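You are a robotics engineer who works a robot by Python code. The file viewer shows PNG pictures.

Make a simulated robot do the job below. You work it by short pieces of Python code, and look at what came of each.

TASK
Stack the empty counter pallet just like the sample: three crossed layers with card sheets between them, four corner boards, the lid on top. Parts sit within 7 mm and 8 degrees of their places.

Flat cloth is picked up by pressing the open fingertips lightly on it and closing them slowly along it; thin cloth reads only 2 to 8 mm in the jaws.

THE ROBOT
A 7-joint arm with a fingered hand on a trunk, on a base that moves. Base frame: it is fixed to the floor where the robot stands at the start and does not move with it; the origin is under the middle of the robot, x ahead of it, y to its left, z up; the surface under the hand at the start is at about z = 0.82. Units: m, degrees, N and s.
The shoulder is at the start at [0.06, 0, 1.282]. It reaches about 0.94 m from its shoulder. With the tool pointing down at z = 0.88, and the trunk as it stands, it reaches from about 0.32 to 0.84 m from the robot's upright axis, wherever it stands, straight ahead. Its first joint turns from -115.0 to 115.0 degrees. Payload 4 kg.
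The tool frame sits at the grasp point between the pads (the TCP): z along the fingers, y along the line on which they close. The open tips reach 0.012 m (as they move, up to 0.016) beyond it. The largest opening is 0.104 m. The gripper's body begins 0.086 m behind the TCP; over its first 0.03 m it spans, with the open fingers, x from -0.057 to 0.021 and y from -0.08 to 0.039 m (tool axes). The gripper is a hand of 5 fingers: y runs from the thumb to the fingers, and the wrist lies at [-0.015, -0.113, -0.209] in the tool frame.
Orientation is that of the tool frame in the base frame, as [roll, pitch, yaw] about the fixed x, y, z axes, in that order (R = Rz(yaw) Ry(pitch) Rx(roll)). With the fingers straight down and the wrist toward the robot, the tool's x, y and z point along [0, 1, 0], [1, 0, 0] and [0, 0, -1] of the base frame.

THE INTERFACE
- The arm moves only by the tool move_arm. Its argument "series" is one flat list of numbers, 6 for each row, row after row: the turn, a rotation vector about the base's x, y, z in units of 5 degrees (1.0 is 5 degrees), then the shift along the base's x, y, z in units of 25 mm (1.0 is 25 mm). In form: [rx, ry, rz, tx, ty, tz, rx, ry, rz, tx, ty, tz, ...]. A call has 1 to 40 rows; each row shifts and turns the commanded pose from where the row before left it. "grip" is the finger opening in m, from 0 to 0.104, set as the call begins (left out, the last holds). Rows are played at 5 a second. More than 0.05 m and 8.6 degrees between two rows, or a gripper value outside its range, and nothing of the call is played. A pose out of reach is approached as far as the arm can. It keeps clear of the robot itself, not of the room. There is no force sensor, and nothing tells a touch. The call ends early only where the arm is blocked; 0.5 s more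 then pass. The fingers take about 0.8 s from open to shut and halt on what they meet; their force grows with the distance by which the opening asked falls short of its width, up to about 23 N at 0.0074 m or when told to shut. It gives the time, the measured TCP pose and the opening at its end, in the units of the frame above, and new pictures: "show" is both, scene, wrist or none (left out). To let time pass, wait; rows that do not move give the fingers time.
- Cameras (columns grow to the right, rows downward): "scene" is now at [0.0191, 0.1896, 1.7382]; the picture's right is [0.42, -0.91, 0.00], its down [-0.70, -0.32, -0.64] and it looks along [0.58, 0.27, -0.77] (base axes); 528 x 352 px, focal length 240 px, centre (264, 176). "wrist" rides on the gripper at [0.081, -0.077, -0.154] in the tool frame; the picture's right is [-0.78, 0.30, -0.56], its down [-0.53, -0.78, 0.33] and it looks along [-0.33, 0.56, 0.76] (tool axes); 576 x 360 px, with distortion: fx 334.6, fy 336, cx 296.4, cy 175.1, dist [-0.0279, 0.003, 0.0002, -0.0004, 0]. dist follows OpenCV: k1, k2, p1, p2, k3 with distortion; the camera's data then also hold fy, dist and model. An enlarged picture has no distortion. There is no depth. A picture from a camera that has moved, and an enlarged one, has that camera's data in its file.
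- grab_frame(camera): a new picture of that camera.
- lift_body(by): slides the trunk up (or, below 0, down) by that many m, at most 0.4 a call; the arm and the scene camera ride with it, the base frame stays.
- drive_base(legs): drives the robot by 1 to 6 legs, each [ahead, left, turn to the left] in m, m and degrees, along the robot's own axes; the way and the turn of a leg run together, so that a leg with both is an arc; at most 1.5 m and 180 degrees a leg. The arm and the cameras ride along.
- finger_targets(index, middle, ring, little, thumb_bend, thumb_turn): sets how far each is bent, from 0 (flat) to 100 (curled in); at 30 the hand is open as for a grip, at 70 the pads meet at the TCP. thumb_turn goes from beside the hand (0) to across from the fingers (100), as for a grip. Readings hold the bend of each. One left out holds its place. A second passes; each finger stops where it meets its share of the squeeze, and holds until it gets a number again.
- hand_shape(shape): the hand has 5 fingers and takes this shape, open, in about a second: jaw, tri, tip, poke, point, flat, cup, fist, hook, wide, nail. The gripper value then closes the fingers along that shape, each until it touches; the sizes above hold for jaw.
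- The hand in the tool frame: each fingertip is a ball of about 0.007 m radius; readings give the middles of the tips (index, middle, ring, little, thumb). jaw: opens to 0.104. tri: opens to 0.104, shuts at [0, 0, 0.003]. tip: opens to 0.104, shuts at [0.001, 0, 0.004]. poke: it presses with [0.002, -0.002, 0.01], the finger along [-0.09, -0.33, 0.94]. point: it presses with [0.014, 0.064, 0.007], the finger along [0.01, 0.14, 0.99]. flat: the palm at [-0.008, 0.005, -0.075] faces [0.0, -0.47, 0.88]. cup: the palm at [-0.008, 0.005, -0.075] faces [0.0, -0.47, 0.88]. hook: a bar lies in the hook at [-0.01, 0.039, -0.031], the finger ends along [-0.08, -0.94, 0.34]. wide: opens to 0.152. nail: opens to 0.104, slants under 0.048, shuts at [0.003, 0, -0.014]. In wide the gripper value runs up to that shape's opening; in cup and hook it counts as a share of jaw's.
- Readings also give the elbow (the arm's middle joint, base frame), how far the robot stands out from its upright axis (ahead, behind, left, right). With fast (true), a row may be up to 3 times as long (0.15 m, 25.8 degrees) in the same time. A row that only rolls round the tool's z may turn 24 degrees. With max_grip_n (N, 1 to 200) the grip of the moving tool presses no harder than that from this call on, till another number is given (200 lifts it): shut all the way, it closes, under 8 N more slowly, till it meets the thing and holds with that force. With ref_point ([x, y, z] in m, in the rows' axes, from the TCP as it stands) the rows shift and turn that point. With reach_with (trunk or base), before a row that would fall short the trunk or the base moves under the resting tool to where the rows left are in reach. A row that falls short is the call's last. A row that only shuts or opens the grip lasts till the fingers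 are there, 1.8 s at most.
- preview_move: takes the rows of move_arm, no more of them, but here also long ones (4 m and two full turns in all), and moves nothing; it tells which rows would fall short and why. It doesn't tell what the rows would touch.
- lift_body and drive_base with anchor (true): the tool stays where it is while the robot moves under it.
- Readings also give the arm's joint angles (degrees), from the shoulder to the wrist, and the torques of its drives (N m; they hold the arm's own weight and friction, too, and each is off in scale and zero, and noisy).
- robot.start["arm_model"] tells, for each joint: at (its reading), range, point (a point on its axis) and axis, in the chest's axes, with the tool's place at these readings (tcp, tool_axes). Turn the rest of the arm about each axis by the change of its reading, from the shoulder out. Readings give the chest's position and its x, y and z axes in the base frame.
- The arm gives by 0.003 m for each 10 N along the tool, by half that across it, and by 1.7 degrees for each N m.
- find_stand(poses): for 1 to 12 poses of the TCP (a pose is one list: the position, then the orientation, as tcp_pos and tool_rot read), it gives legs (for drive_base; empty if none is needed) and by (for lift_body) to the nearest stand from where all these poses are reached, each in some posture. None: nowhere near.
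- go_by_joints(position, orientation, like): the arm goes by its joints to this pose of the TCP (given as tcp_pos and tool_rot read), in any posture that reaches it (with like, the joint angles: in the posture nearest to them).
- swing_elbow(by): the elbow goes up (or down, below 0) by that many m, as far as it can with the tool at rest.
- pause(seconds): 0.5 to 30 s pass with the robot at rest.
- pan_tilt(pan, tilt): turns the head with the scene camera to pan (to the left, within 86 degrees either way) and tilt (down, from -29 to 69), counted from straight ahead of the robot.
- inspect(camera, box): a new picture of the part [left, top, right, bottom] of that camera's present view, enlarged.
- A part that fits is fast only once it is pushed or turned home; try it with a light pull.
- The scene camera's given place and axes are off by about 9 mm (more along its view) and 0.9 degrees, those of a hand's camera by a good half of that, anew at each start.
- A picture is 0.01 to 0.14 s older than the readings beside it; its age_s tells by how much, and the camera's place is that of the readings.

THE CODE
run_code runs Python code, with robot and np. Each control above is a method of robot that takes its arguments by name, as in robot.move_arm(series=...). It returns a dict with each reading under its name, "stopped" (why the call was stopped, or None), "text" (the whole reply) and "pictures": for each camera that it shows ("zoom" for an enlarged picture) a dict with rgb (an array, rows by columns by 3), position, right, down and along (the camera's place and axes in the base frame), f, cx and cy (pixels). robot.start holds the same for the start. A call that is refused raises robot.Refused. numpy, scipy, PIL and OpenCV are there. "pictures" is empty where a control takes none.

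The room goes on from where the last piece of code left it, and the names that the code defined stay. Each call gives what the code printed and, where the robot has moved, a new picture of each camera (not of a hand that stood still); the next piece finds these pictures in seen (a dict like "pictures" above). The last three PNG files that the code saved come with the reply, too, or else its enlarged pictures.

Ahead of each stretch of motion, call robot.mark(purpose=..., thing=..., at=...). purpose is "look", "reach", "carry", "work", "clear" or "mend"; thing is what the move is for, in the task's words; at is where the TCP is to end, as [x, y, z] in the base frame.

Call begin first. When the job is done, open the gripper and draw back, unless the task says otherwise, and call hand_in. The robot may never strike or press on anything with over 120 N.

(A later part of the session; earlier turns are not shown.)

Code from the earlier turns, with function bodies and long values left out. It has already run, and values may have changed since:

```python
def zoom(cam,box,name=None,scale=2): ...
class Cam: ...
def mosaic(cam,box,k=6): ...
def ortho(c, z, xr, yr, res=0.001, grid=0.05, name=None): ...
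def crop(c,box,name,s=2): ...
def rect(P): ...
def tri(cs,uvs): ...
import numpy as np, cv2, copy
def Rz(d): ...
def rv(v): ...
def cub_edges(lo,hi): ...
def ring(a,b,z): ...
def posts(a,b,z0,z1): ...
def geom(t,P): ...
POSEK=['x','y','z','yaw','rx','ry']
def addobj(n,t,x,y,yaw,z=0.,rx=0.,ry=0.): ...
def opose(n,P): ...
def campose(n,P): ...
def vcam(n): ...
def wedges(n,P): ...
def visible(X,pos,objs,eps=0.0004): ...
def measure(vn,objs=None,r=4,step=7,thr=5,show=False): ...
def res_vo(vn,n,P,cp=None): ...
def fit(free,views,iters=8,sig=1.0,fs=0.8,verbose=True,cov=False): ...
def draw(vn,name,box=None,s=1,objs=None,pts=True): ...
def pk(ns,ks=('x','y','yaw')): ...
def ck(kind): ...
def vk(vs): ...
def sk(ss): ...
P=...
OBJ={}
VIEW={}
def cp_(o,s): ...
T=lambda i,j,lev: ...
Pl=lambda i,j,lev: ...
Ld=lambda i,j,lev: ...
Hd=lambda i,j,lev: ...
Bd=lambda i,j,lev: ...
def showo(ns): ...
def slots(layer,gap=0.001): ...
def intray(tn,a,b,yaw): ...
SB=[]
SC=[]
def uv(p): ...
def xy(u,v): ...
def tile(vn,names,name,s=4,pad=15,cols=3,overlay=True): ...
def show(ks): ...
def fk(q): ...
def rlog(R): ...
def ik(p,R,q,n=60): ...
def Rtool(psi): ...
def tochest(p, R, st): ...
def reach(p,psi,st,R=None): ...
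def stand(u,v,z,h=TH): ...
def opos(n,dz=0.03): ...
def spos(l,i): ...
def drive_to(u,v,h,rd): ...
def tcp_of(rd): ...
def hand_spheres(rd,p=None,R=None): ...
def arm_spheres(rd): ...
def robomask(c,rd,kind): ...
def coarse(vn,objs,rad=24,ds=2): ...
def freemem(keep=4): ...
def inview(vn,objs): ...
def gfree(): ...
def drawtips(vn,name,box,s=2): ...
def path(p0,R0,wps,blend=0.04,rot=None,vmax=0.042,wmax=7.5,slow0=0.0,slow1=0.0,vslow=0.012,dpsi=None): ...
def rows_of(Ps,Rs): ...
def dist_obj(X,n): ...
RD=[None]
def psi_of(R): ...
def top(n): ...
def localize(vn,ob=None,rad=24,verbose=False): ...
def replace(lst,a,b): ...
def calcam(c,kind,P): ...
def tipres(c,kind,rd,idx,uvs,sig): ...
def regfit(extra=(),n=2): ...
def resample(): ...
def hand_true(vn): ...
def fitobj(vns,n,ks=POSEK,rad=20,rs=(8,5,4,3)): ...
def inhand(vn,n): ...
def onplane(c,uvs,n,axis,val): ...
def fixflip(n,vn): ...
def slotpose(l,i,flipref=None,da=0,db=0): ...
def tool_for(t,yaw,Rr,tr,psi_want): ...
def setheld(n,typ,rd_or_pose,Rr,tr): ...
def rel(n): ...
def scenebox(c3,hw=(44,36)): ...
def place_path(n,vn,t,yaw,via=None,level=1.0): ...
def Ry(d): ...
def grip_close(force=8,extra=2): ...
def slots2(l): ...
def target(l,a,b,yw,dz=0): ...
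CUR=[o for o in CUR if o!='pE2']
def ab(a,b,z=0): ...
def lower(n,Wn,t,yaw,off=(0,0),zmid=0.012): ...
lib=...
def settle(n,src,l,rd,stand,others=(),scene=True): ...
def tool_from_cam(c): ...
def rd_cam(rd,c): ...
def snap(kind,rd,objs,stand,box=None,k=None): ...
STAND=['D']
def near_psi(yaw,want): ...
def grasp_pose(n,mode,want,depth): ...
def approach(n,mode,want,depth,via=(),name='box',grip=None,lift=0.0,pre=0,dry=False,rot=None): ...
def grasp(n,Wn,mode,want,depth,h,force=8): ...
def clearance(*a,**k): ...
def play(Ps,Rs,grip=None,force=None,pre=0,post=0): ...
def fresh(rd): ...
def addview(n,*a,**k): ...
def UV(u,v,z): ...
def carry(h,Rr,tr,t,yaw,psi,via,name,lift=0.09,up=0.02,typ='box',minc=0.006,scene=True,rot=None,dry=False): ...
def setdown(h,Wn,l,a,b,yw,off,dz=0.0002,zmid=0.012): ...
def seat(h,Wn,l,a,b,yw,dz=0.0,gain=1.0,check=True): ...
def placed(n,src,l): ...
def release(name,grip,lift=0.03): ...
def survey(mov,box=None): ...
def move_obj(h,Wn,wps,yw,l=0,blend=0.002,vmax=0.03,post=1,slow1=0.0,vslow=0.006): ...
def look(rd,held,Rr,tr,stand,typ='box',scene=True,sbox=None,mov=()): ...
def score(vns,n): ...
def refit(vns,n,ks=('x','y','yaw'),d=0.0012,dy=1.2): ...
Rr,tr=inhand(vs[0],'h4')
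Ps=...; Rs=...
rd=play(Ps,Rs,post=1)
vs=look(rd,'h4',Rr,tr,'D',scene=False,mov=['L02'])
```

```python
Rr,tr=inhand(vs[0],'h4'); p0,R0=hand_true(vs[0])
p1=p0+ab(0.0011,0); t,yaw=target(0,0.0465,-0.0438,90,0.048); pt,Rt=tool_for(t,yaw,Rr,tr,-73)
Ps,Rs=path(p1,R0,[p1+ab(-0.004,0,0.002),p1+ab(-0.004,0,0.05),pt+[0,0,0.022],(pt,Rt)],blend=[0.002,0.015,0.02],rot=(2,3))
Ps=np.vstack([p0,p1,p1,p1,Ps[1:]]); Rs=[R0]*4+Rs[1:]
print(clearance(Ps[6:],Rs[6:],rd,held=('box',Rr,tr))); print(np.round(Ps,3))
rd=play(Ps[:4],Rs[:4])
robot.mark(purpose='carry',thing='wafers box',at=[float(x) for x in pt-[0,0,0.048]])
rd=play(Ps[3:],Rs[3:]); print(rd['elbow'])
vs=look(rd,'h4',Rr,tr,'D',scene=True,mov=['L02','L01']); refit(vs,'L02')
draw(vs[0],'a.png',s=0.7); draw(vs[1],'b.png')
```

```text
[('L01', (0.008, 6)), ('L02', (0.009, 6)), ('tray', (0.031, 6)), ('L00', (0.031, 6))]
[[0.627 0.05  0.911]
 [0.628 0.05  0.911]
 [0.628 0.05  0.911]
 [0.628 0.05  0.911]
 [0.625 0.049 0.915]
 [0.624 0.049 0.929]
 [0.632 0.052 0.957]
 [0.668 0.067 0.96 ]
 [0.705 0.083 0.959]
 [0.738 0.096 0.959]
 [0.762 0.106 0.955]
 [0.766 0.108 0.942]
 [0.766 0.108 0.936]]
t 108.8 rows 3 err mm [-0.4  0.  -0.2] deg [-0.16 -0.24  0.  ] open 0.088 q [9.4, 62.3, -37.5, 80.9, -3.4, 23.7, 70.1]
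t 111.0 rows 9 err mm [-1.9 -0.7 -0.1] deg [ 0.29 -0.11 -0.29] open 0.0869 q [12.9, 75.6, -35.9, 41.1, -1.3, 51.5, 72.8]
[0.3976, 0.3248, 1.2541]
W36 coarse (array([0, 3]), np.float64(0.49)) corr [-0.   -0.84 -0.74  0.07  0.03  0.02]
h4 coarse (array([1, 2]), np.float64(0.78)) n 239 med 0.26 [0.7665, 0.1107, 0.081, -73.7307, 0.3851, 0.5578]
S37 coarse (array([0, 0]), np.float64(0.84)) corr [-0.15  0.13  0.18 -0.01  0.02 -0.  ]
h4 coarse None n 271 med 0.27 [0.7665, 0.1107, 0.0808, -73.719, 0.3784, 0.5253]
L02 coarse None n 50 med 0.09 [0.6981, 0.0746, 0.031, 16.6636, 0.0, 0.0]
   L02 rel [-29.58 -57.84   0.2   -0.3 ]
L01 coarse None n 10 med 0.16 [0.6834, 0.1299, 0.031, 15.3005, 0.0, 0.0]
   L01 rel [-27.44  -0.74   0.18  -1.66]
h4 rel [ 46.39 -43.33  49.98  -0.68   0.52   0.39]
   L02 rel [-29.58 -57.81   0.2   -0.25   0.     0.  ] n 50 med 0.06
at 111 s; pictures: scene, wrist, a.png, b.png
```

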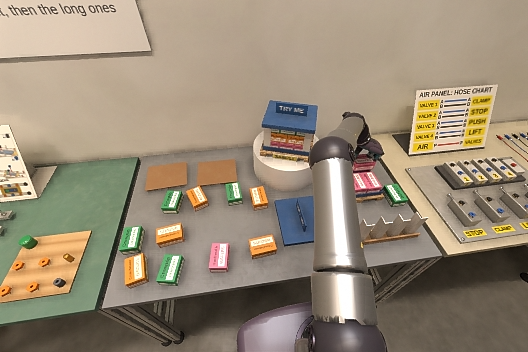

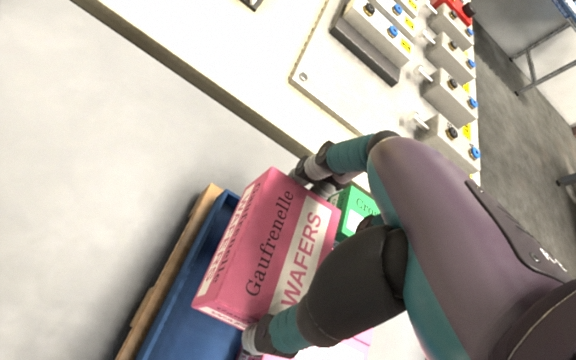

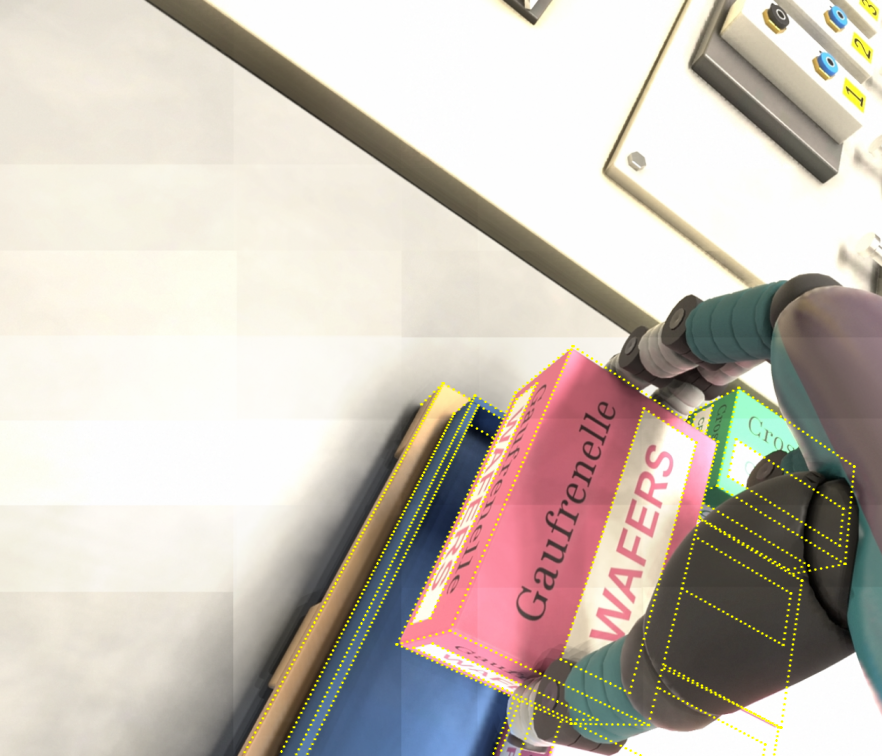

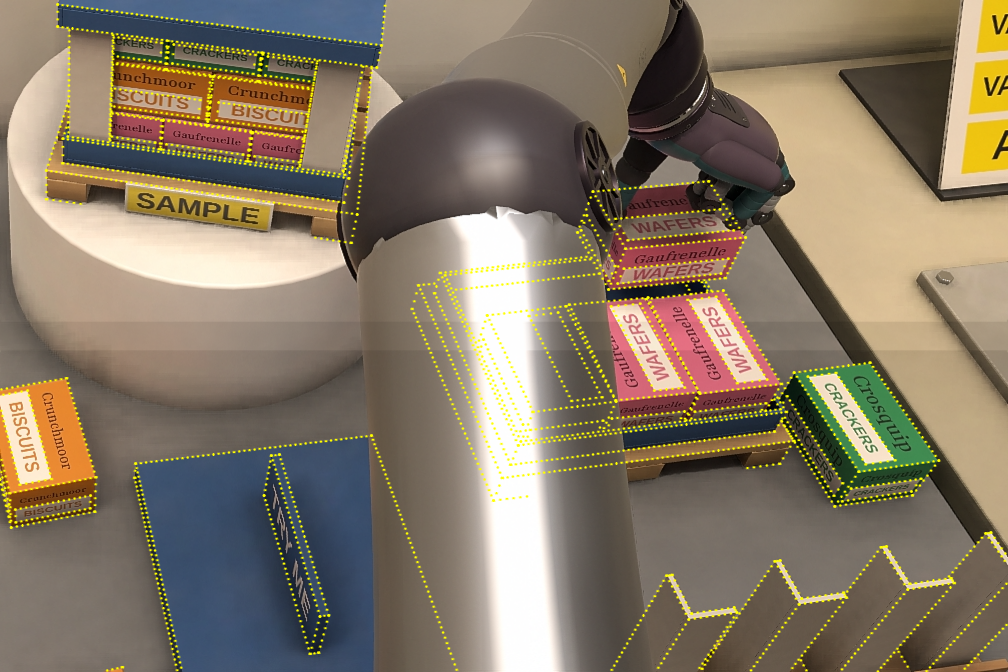

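```python
P['L01.x'],P['L01.y'],P['L01.yaw']=intray('tray',-0.0275,-0.0007,-0.3)
Rr,tr=inhand(vs[0],'h4')
Ps,Rs=move_obj('h4',vs[0],[(0.0475,-0.0443,0.043),(0.0475,-0.0443,0.032),(0.0440,-0.0443,0.021),(0.0434,-0.0443,0.0006)],90,blend=0.003,slow1=0.04,vslow=0.007)
rd=play(Ps,Rs,post=1)
vs=look(rd,'h4',Rr,tr,'D',scene=True,mov=[])
for m in ('L02','L01'): refit(vs,m)
draw(vs[0],'a.png',(200,400,1260,1080),0.9); draw(vs[1],'b.png',(500,150,900,500),2)
```

```text
t 113.0 rows 9 err mm [-0.3 -0.4 -1.2] deg [-0.3   0.19  0.3 ] open 0.0869 q [12.5, 80.0, -36.4, 41.6, -1.6, 46.7, 75.4]
W38 coarse (array([ 2, -3]), np.float64(0.53)) corr [-0.07  0.23 -0.94 -0.02  0.04  0.06]
h4 coarse (array([-1,  0]), np.float64(0.73)) n 210 med 0.22 [0.7653, 0.1095, 0.0321, -72.9184, -0.329, -0.6142]
S39 coarse (array([0, 0]), np.float64(0.84)) corr [-0.17  0.09  0.18 -0.01  0.02 -0.01]
h4 coarse None n 221 med 0.23 [0.7653, 0.1095, 0.032, -72.9095, -0.3314, -0.6424]
h4 rel [ 44.93 -44.14   1.2    0.13  -0.5   -0.52]
   L02 rel [-29.54 -57.84   0.2   -0.38   0.     0.  ] n 74 med 0.11
   L01 rel [-28.58   0.62   0.18  -0.39   0.     0.  ] n 7 med 0.01
at 113 s; pictures: scene, wrist, a.png, b.png
```

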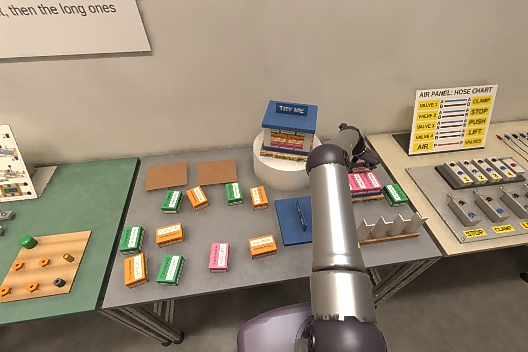

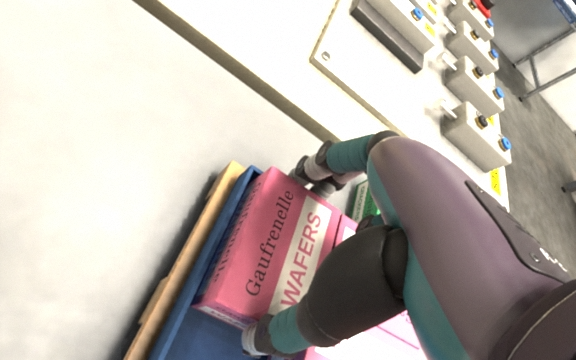

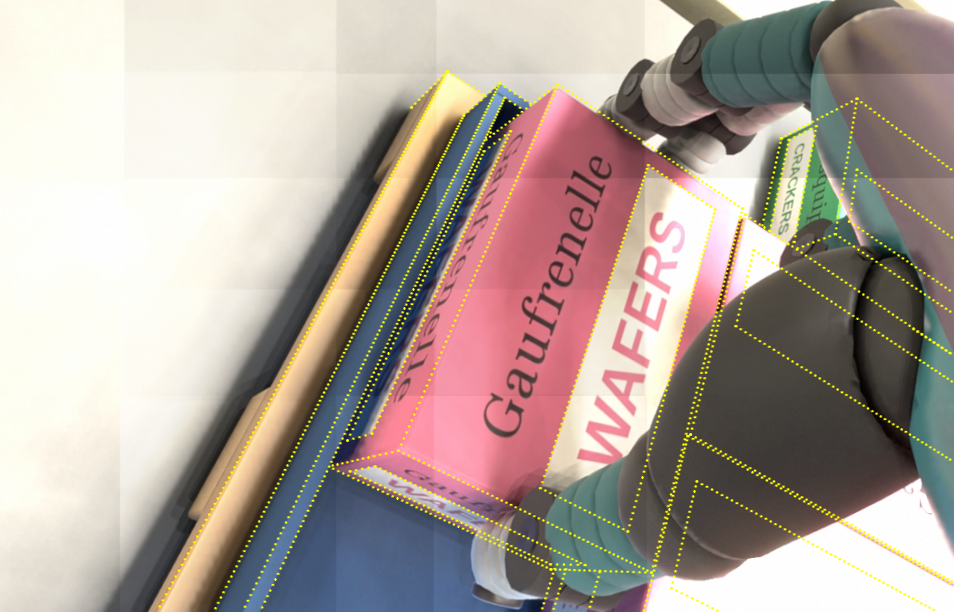

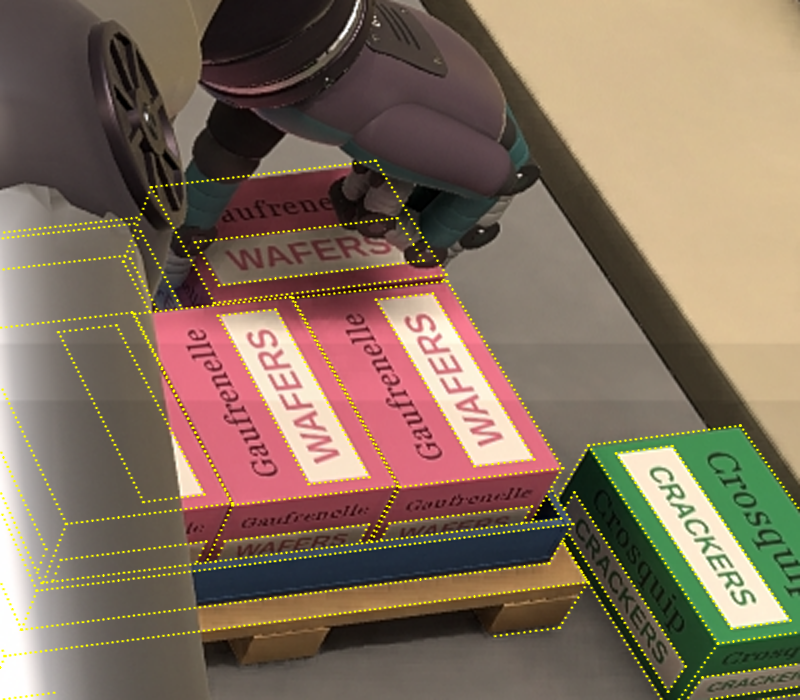

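```python
def nudge(h,Wn,da,db,dz,dyaw=0,post=2,scene=False,mov=()):
    Rr,tr=inhand(Wn,h); p0,R0=hand_true(Wn)
    Ps=np.array([p0,p0+ab(da,db,0),p0+ab(da,db,dz)]); rd=play(Ps,[R0,Rz(dyaw)@R0,Rz(dyaw)@R0],post=post)
    return look(rd,h,Rr,tr,STAND[0],OBJ[h],scene=scene,mov=mov)
vs=nudge('h4',vs[0],-0.0019,0,-0.001)
draw(vs[0],'a.png',(200,400,1260,1080),0.7)
```

```text
t 113.9 rows 4 err mm [-0.6 -1.9 -0.8] deg [0.03 0.13 0.07] open 0.0869 q [12.4, 79.8, -36.4, 42.2, -1.6, 46.3, 75.4]
W40 coarse (array([0, 3]), np.float64(0.58)) corr [-0.08 -0.32 -0.68  0.05  0.04 -0.01]
h4 coarse (array([-1,  0]), np.float64(0.77)) n 243 med 0.24 [0.7637, 0.1089, 0.0313, -73.2008, -0.0773, -0.3972]
h4 rel [ 43.2  -44.22   0.48  -0.16  -0.19  -0.36]
at 114 s; pictures: scene, wrist, a.png
```

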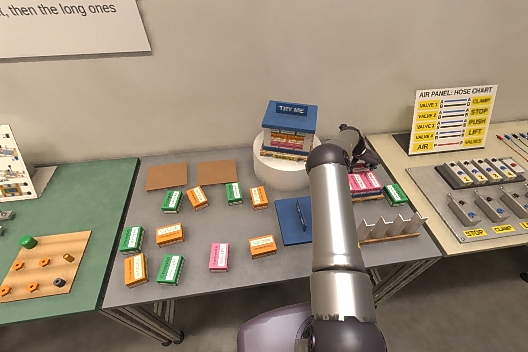

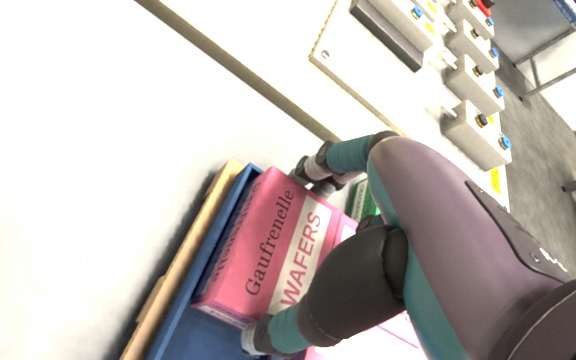

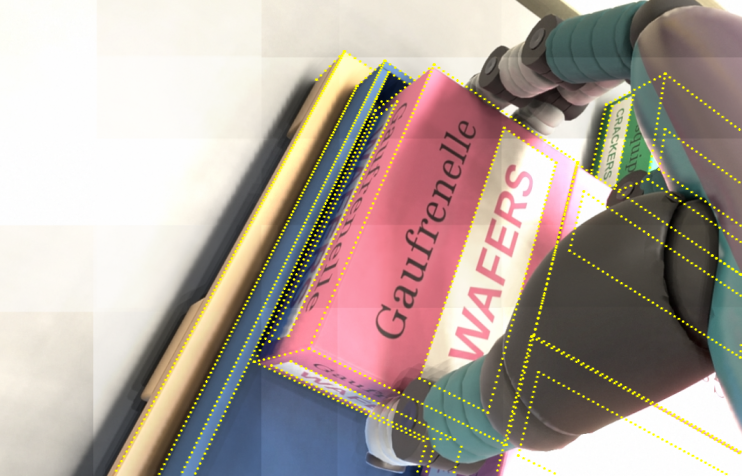

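```python
placed('L04','h4',0); release('wafers box',0.104)
via=[UV(0.62,-0.02,0.975),UV(0.57,0.25,0.96)]
def pv(Ps,Rs,extra=()): print(robot.preview_move(series=[float(x) for r_ in rows_of(Ps,Rs)[:39] for x in r_]+list(extra))['text'].split('fingertips')[0])
for want in (-81,99):
    Ps,Rs=approach('pC','W',want,-0.001,via=via,lift=0.08,dry=True); pv(Ps,Rs,[0,0,0,0,0,-1.6])
    print(reach(opos('pC',0.04),want,(0.001,0.283,17,1.172)))
```

```text
released 115.4 0.0976 [[0.009, 0.0574, 0.0025], [-0.0085, 0.0585, 0.0042], [0.0002, -0.0604, 0.001]]
approach pC 24 [('L04', (0.032, 0)), ('L01', (0.036, 0)), ('pC', (0.039, 20)), ('L00', (0.039, 0))]
 at grasp [('oE', (0.041, 0)), ('gD', (0.055, 0)), ('oC', (0.096, 0)), ('lid', (0.165, 0))]
every row is in reach

(array([-77,  68, -45,  91,  21,  65, 127]), 0.0, 0.489)
approach pC 32 [('L04', (0.029, 0)), ('L01', (0.034, 0)), ('L02', (0.036, 0)), ('L00', (0.037, 0))]
 at grasp [('oE', (0.04, 0)), ('gD', (0.057, 0)), ('oC', (0.092, 0)), ('lid', (0.164, 0))]
every row is in reach

(array([-33,  49, -16, 117, -79, -43,  28]), 0.0, 0.365)
at 116 s; pictures: scene, wrist
```

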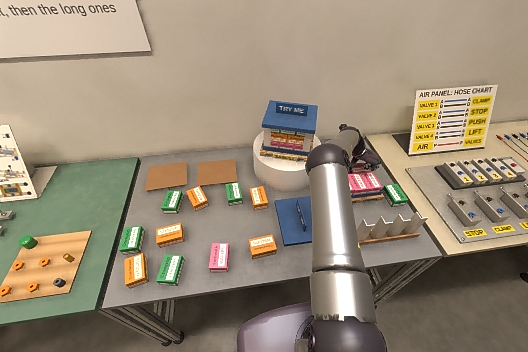

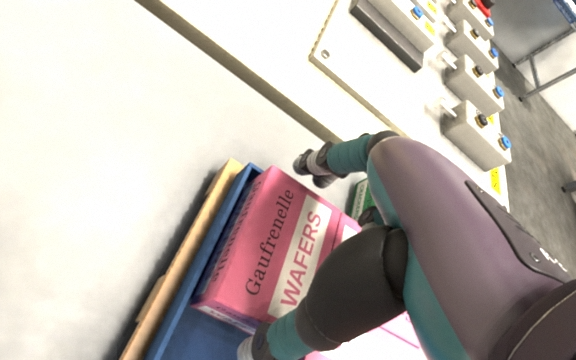

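```python
Wn,ok=approach('pC','W',-81,-0.001,via=via,lift=0.08,name='wafers box',grip=0.104); print(ok)
Sn=survey(['L00','L01','L02','L04'])
for m in ('L00','L01','L02','L04'): refit(Sn,m)
draw(Sn,'b.png',(400,180,900,520),2.2)
def grasp(n,Wn,mode,want,depth,h,force=8,grip=None):
    p0,R0=hand_true(Wn); tg,Rt=grasp_pose(n,mode,want,depth)
    rd=play(*path(p0,R0,[(tg,Rt)],slow1=0.02),grip=grip); print(' open tips',[rd['fingertips'][i] for i in (0,1,4)]); rd=grip_close(force)
    addobj(h,'box',P[n+'.x'],P[n+'.y'],P[n+'.yaw']); CUR.remove(n)
    Wn=snap('wrist',rd,[h],STAND[0],[170,110,400,360]); fitobj(Wn,h); Rr,tr=inhand(Wn,h); print(' in hand',np.round(tr*1000,1),np.round(Rr,3).tolist())
    return Rr,tr
if ok: Rr,tr=grasp('pC',Wn,'W',-81,-0.001,'h5',grip=0.074); draw(list(VIEW)[-1],'a.png')
```

```text
approach pC 24 [('L04', (0.032, 0)), ('L01', (0.036, 0)), ('pC', (0.039, 20)), ('L00', (0.039, 0))]
 at grasp [('oE', (0.041, 0)), ('gD', (0.055, 0)), ('oC', (0.096, 0)), ('lid', (0.165, 0))]
t 121.9 rows 23 err mm [ 0.8  3.  -0.8] deg [ 0.06 -0.4  -0.27] open 0.0976 q [-72.6, 58.2, -37.4, 93.3, 9.2, 66.2, 134.6]
W41 coarse (array([5, 2]), np.float64(0.84)) corr [-1.27 -0.43 -0.11  0.01 -0.02  0.03]
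 target check (array([1, 0]), np.float64(0.79)) 303 0.19
True
S42 coarse (array([0, 0]), np.float64(0.83)) corr [-0.3  -0.1   0.26 -0.02  0.02 -0.  ]
L00 coarse None n 86 med 0.11 [0.6659, 0.1867, 0.031, 17.2626, 0.0, 0.0]
   L00 rel [-27.65  58.77   0.17   0.3 ] was [-27.68  58.65   0.17   0.21]
L01 coarse None n 67 med 0.19 [0.6809, 0.1303, 0.031, 16.7402, 0.0, 0.0]
   L01 rel [-29.72   0.43   0.18  -0.22] was [-28.58   0.62   0.18  -0.39]
L02 coarse None n 66 med 0.13 [0.6978, 0.0746, 0.031, 16.845, 0.0, 0.0]
   L02 rel [-29.79 -57.77   0.2   -0.12] was [-29.54 -57.84   0.2   -0.38]
L04 coarse None n 68 med 0.09 [0.7632, 0.1086, 0.031, -73.0989, 0.0, 0.0]
   L04 rel [ 42.61 -44.3    0.2   -0.06] was [ 43.2  -44.22   0.2   -0.16]
   L00 rel [-27.64  58.76   0.17   0.31   0.     0.  ] n 89 med 0.11
   L01 rel [-29.72   0.43   0.18  -0.24   0.     0.  ] n 67 med 0.20
   L02 rel [-30.01 -57.75   0.2   -0.18   0.     0.  ] n 66 med 0.09
   L04 rel [ 42.61 -44.29   0.2   -0.06   0.     0.  ] n 68 med 0.09
t 130.0 rows 5 err mm [-1.3  0.1 -0.5] deg [-0.05  0.3   0.23] open 0.0757 q [-71.2, 63.1, -35.2, 92.3, 10.9, 62.6, 134.7]
 open tips [[0.0089, 0.0437, 0.0037], [-0.0089, 0.0417, 0.0045], [-0.0001, -0.0442, 0.0039]]
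closed t 131.9 open 0.0522 tips [[0.009, 0.0315, 0.0043], [-0.0081, 0.0314, 0.0041], [0.0004, -0.036, 0.0034]]
h5 coarse (array([-6, 10]), np.float64(0.77)) n 232 med 0.21 [0.3061, 0.6177, -0.0017, 8.6684, 0.0662, -0.1095]
 in hand [ 0.8 -1.3 41.7] [[1.0, 0.006, -0.008], [0.006, -1.0, 0.004], [-0.008, -0.004, -1.0]]
at 132 s; pictures: scene, wrist, b.png, a.png
```

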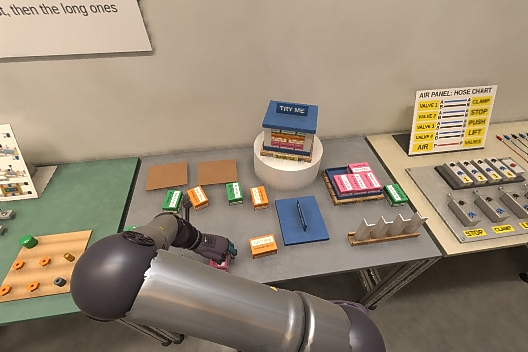

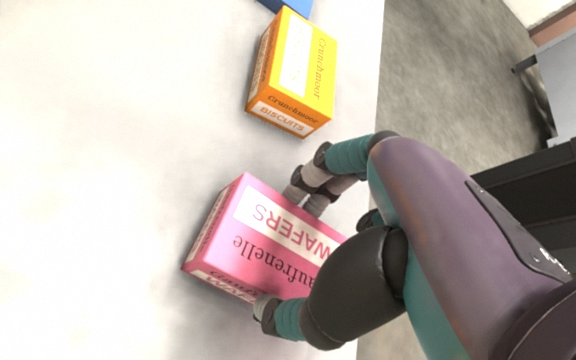

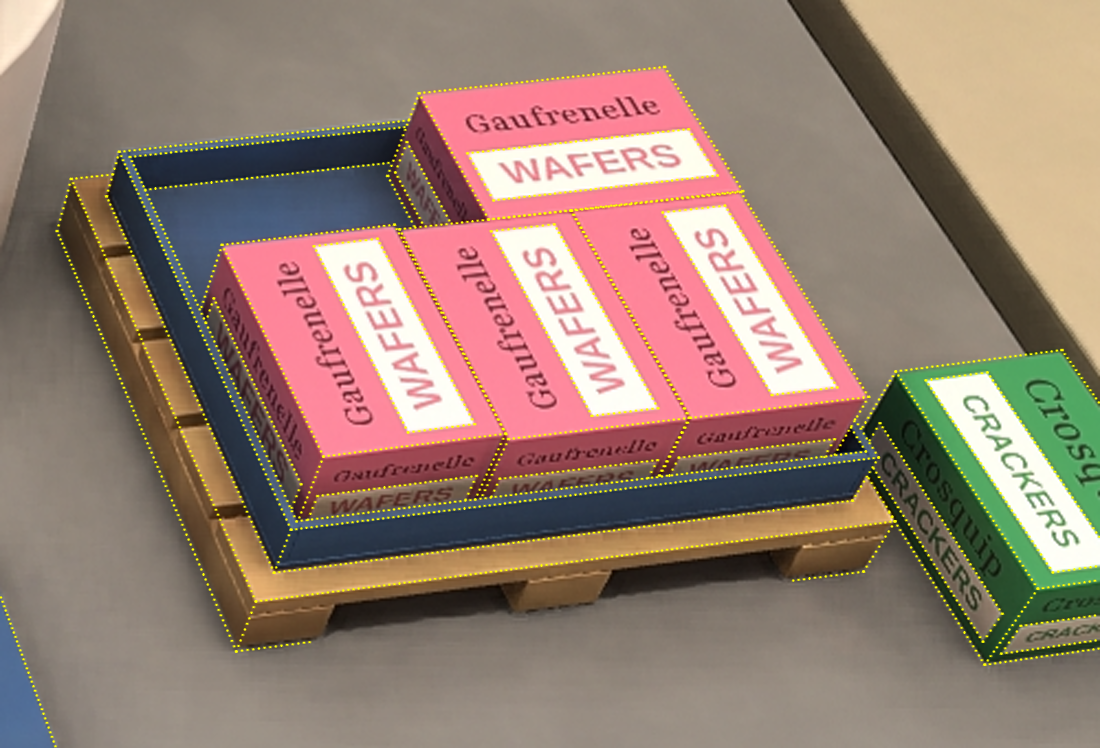

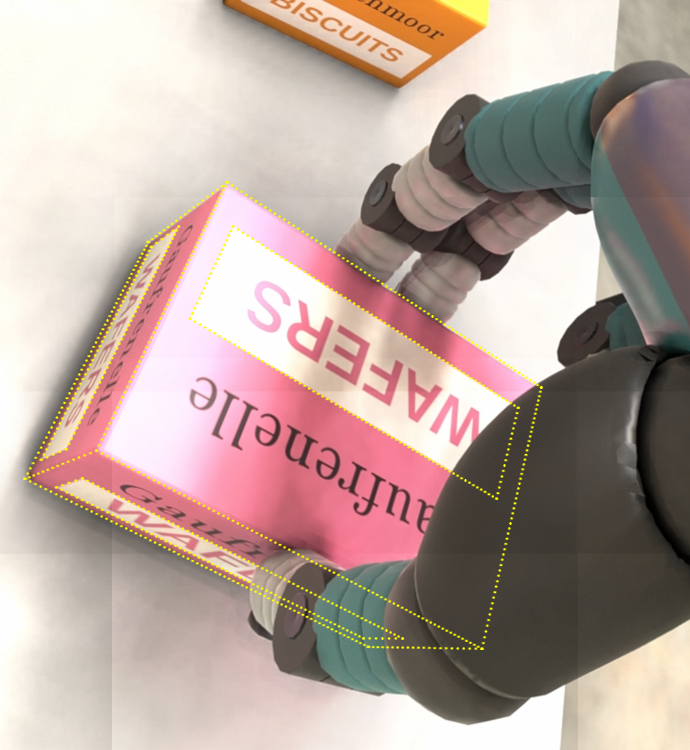

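```python
t,yaw=target(0,0.0475,0.0458,90,0.048)
Ps,Rs=carry('h5',Rr,tr,t,yaw,17,[UV(0.57,0.22,0.95),UV(0.66,0.0,0.965)],'wafers box',up=0.025,rot=(1,3),dry=True); pv(Ps,Rs)
vs=carry('h5',Rr,tr,t,yaw,17,[UV(0.57,0.22,0.95),UV(0.66,0.0,0.965)],'wafers box',up=0.025,rot=(1,3),scene=False)
print(inhand(vs[0],'h5')[1],[RD[0]['fingertips'][i] for i in (0,1,4)]); draw(vs[0],'a.png',s=0.8)
```

```text
carry 24 [('L00', (0.008, 22)), ('L01', (0.009, 22)), ('L04', (0.009, 22)), ('lid', (0.028, 10))]
every row is in reach

carry 24 [('L00', (0.008, 22)), ('L01', (0.009, 22)), ('L04', (0.009, 22)), ('lid', (0.028, 10))]
t 137.0 rows 23 err mm [ 0.7 -1.5 -1.9] deg [ 0.12  0.14 -0.18] open 0.0515 q [17.1, 64.4, -29.7, 62.8, -106.5, -41.1, 104.3]
 elbow [0.3763, 0.2995, 1.3206]
W44 coarse (array([6, 5]), np.float64(0.82)) corr [-0.71 -0.46 -0.13  0.15 -0.07  0.09]
h5 coarse (array([-2, -2]), np.float64(0.84)) n 247 med 0.13 [0.7428, 0.1952, 0.076, 106.4521, 0.7252, 0.1727]
h5 rel [48.44 44.43 45.21 -0.51  0.74 -0.05]
[ 0.0016 -0.0012  0.0417] [[0.009, 0.0315, 0.0043], [-0.0081, 0.0314, 0.0041], [0.0004, -0.036, 0.0034]]
at 137 s; pictures: scene, wrist, a.png
```

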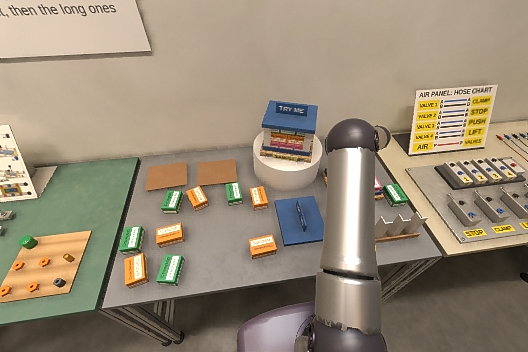

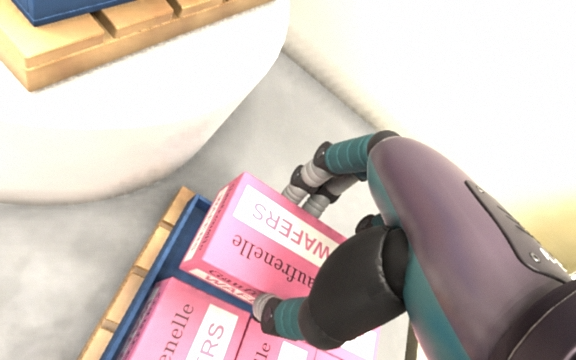

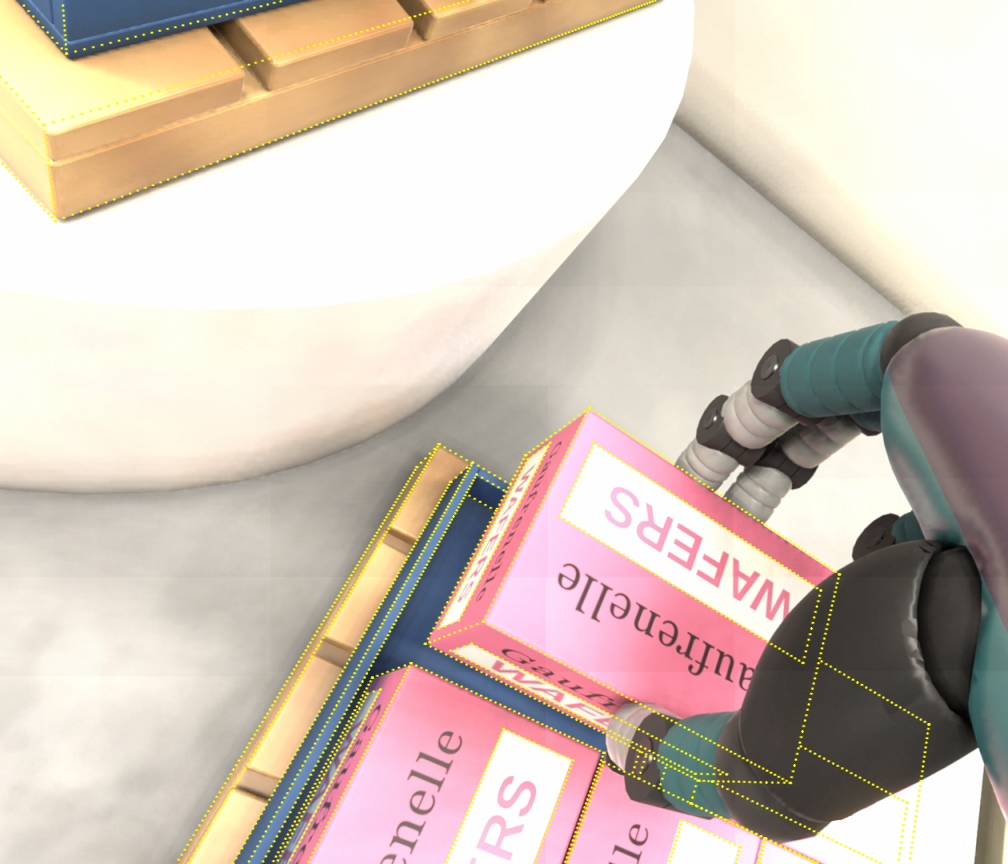

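```python
Rr,tr=inhand(vs[0],'h5')
Ps,Rs=move_obj('h5',vs[0],[(0.0478,0.0453,0.041),(0.0476,0.0453,0.032),(0.0438,0.0436,0.022),(0.0434,0.0434,0.0108)],90,blend=0.003,slow1=0.04,vslow=0.007)
rd=play(Ps,Rs,post=1)
vs=look(rd,'h5',Rr,tr,'D',scene=False,mov=['L00']); refit(vs,'L00')
draw(vs[0],'a.png',(300,400,1260,1080),0.9)
```

```text
t 138.8 rows 7 err mm [-1.3 -1.1  3.7] deg [ 0.23  0.07 -0.12] open 0.0513 q [18.1, 66.8, -27.8, 63.5, -103.8, -38.8, 99.6]
W45 coarse (array([ 2, -2]), np.float64(0.79)) corr [-0.38  0.88  0.46  0.1  -0.01  0.06]
h5 coarse (array([2, 2]), np.float64(0.75)) n 189 med 0.13 [0.7381, 0.192, 0.0445, 107.9025, 0.2481, 0.0165]
L00 coarse None n 88 med 0.25 [0.667, 0.1874, 0.031, 17.8977, 0.0, 0.0]
   L00 rel [-26.39  59.06   0.17   0.94]
h5 rel [42.97 42.7  13.65  0.94  0.24 -0.06]
   L00 rel [-26.38  59.07   0.17   0.94   0.     0.  ] n 87 med 0.24
at 139 s; pictures: scene, wrist, a.png
```

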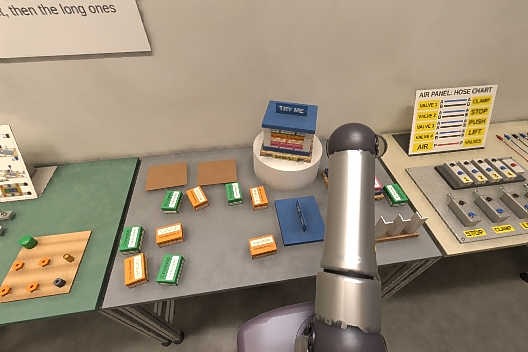

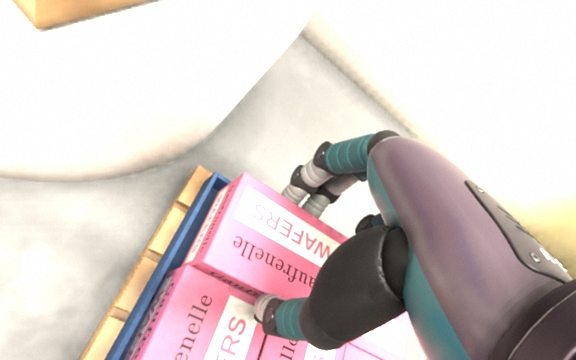

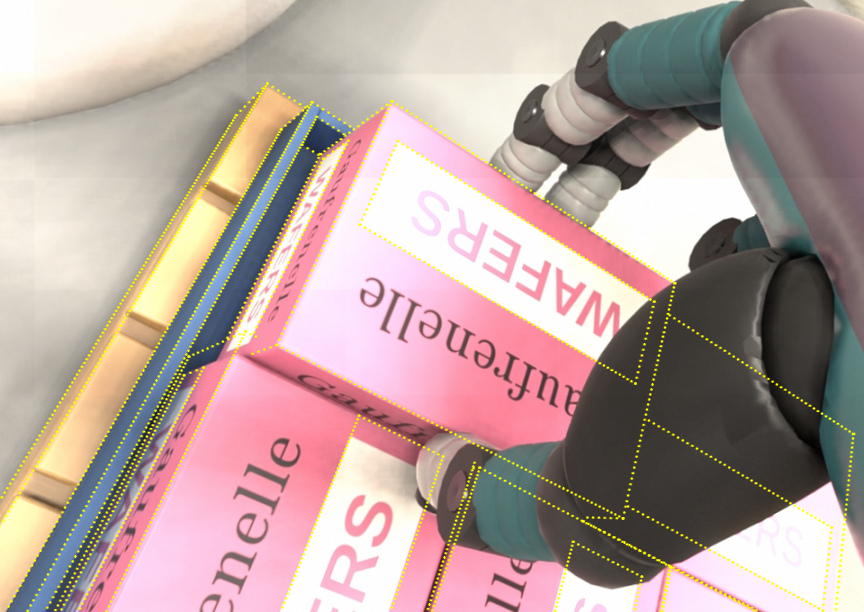

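```python
P['L00.x'],P['L00.y'],P['L00.yaw']=intray('tray',-0.0298,0.0588,0.3)
refit(vs,'L00'); refit(vs,'L01')
draw(vs[0],'a.png',(300,600,1000,1080),1.6)
```

```text
L00 rel [-30.71  58.98   0.17   1.     0.     0.  ] n 112 med 0.32
Traceback (most recent call last):
  File "code64", line 3, in <module>
    refit(vs,'L00'); refit(vs,'L01')
                     ~~~~~^^^^^^^^^^
  File "code55", line 13, in refit
    fit([n+'.'+k for k in ks],vns,iters=2,fs=max(0.8,r_/3),verbose=False)
    ~~~^^^^^^^^^^^^^^^^^^^^^^^^^^^^^^^^^^^^^^^^^^^^^^^^^^^^^^^^^^^^^^^^^^
ValueError: need at least one array to concatenate
at 139 s; pictures: none, as the robot has not moved
```

```python
lib=lib.replace("    r=np.concatenate(allr)\n","    r=np.concatenate(allr) if allr else np.zeros(1)\n"); _a=addview; exec(lib); addview=_a; open('lib.py','w').write(lib)
P['L01.x'],P['L01.y'],P['L01.yaw']=intray('tray',-0.0297,0.0004,-0.2)
vs=nudge('h5',vs[0],0.0008,0.0006,-0.003,dyaw=-0.8,post=2)
print(inhand(vs[0],'h5')[1]); draw(vs[0],'a.png',(300,500,1100,1080),1.3)
```

```text
t 139.7 rows 4 err mm [ 0.9 -1.3  0.5] deg [-0.58  0.11  0.31] open 0.0513 q [17.7, 67.2, -28.1, 63.4, -103.7, -38.0, 100.0]
W46 coarse (array([6, 1]), np.float64(0.78)) corr [-1.14  0.45  0.56  0.06 -0.08  0.  ]
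h5 coarse (array([-2,  0]), np.float64(0.78)) n 209 med 0.10 [0.7384, 0.1927, 0.0425, 106.4739, -0.1394, 0.2241]
h5 rel [43.46 43.32 11.7  -0.49 -0.07  0.25]
[ 0.0017 -0.0013  0.0416]
at 140 s; pictures: scene, wrist, a.png
```

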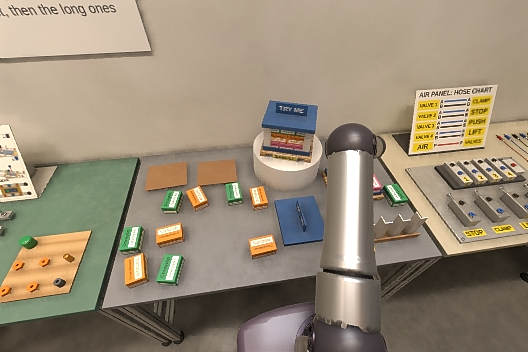

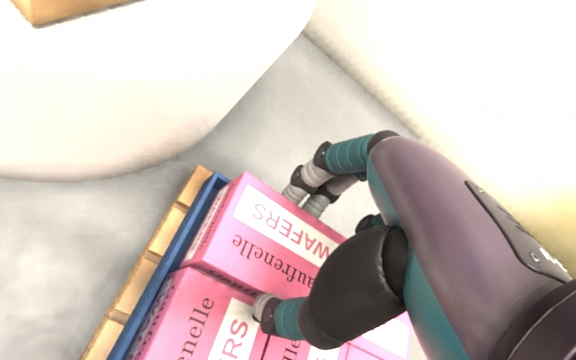

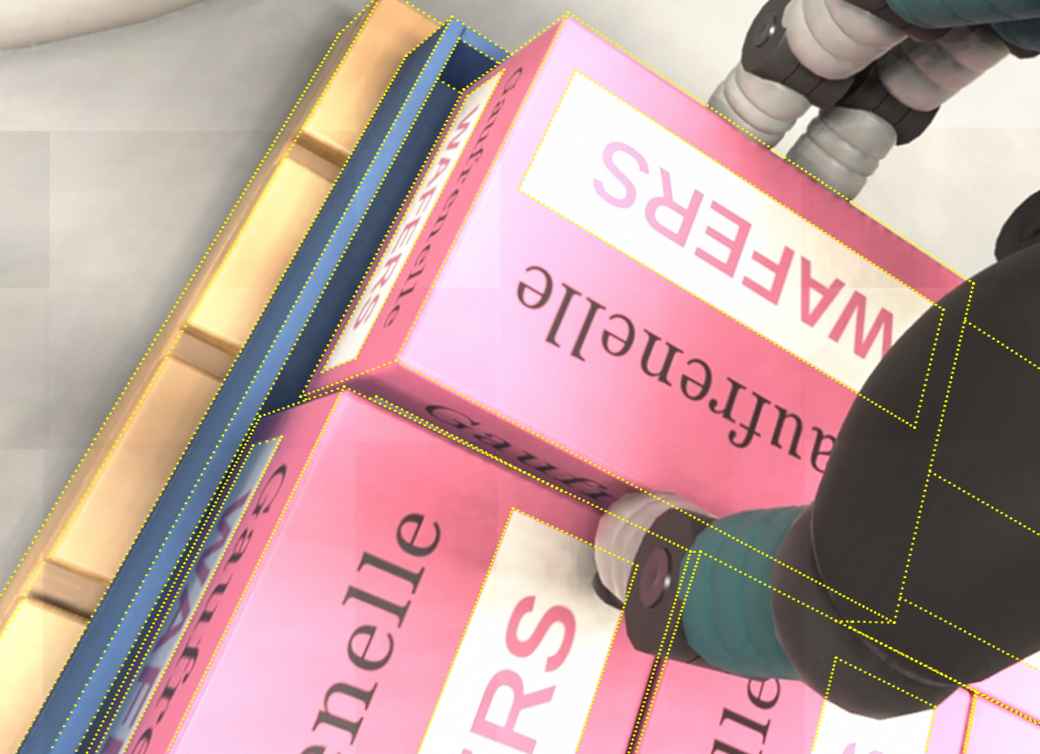

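```python
p0,R0=hand_true(vs[0])
placed('L03','h5',0); release('wafers box',0.104)
def Rx(d): return rv([d,0,0])
Rp=Rtool(P['tray.yaw'])@Rx(-12); th=np.array(RD[0]['fingertips'][4])
tp=target(0,-0.0855,0.062,0,0.033)[0]-Rp@th
Ps,Rs=path(p0,R0,[p0+[0,0,0.014],tp+[0,0,0.022],(tp,Rp)],blend=[0.007,0.008],rot=(1,3),slow1=0.01,vmax=0.03)
print(clearance(Ps[1:],Rs[1:],RD[0]))
robot.mark(purpose='mend',thing='front left wafers box',at=[float(x) for x in tp+ab(0.006,0)])
rd=play(Ps,Rs,post=1)
def wlook(mov,scene=False,ks=('x','y','yaw')):
    rd=RD[0]; fixed=[o for o in CUR if o not in SB+SC and o not in mov]
    Wn=snap('wrist',rd,CUR,STAND[0]); VIEW[Wn]['objs']=inview(Wn,CUR); localize(Wn,inview(Wn,fixed)); vs=[Wn]
    if scene:
        Sn=snap('scene',rd,CUR,STAND[0],scenebox(np.r_[xy(0.72,0.0),0.88],(84,56))); VIEW[Sn]['objs']=inview(Sn,CUR); localize(Sn,inview(Sn,fixed)); vs.append(Sn)
    for m in mov: refit(vs,m,ks)
    freemem(); return vs
def intr(X): R_,t_=opose('tray',P); return ((np.array(X)-t_)@R_-[0,0,P['ph']+P['tf']])*1000
vs=wlook(['L00','L03']); p,R=hand_true(vs[0]); print('thumb',intr(p+R@np.array(rd['fingertips'][4])))
draw(vs[0],'a.png',(200,100,1260,1080),0.9)
```

```text
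released 141.4 0.1031 [[0.0083, 0.0573, 0.0026], [-0.0083, 0.0596, 0.0042], [-0.0005, -0.0599, 0.0013]]
[('L00', (0.003, 5)), ('L03', (0.007, 6)), ('tray', (0.009, 6)), ('L01', (0.014, 0))]
t 143.3 rows 8 err mm [-0.5 -0.3  0.3] deg [ 0.03 -0.1  -0.26] open 0.1031 q [27.4, 57.3, -13.9, 89.2, -69.6, -36.0, 50.8]
W47 coarse (array([ 6, -3]), np.float64(0.55)) corr [-0.39  0.64 -0.43 -0.03 -0.19  0.11]
   L00 rel [-31.09  59.13   0.17   1.01   0.     0.  ] n 188 med 0.44
   L03 rel [41.72 42.78  0.2  -0.02  0.    0.  ] n 148 med 0.30
thumb [-85.1545  63.0126  32.1235]
at 143 s; pictures: scene, wrist, a.png
```

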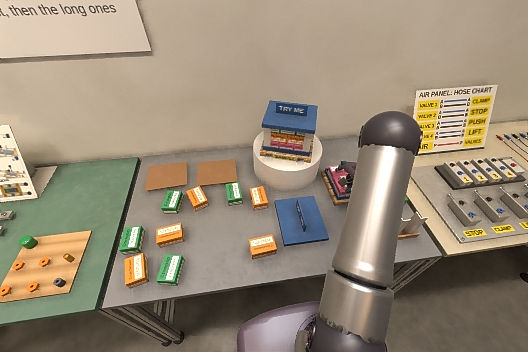

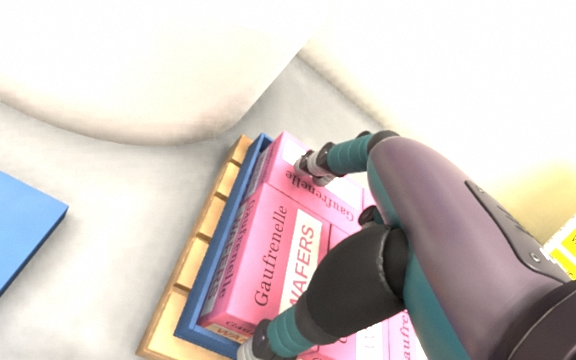

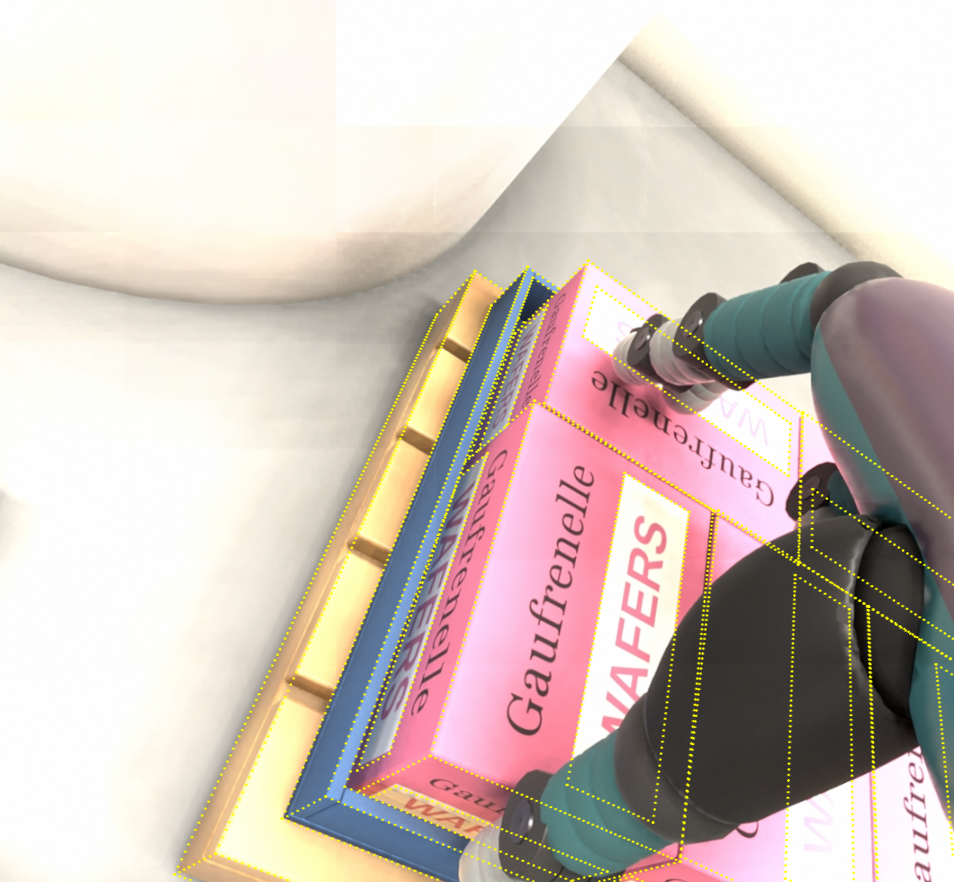

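```python
def step(d,n=2,post=1,dR=None):
    p0,R0=tcp_of(RD[0]); return play(np.array([p0+np.array(d)*s for s in np.linspace(0,1,n+1)]),[R0]*(n+1),post=post)
rd=step(ab(0.0047,0),3)
vs=wlook(['L00','L03']); p,R=hand_true(vs[0]); print('thumb',intr(p+R@np.array(rd['fingertips'][4])))
draw(vs[0],'a.png',(400,350,1000,1080),0.9)
```

```text
t 144.7 rows 4 err mm [-0.9 -0.2 -0.8] deg [0. 0. 0.] open 0.1012 q [27.2, 57.5, -13.8, 88.5, -70.1, -35.6, 51.5]
W48 coarse (array([-2,  0]), np.float64(0.55)) corr [ 1.04  0.15 -0.54  0.07 -0.05  0.17]
   L00 rel [-29.73  59.22   0.17   0.34   0.     0.  ] n 175 med 0.60
   L03 rel [43.07 42.62  0.2  -0.01  0.    0.  ] n 160 med 0.26
thumb [-81.1818  63.7027  31.2798]
at 145 s; pictures: scene, wrist, a.png
```

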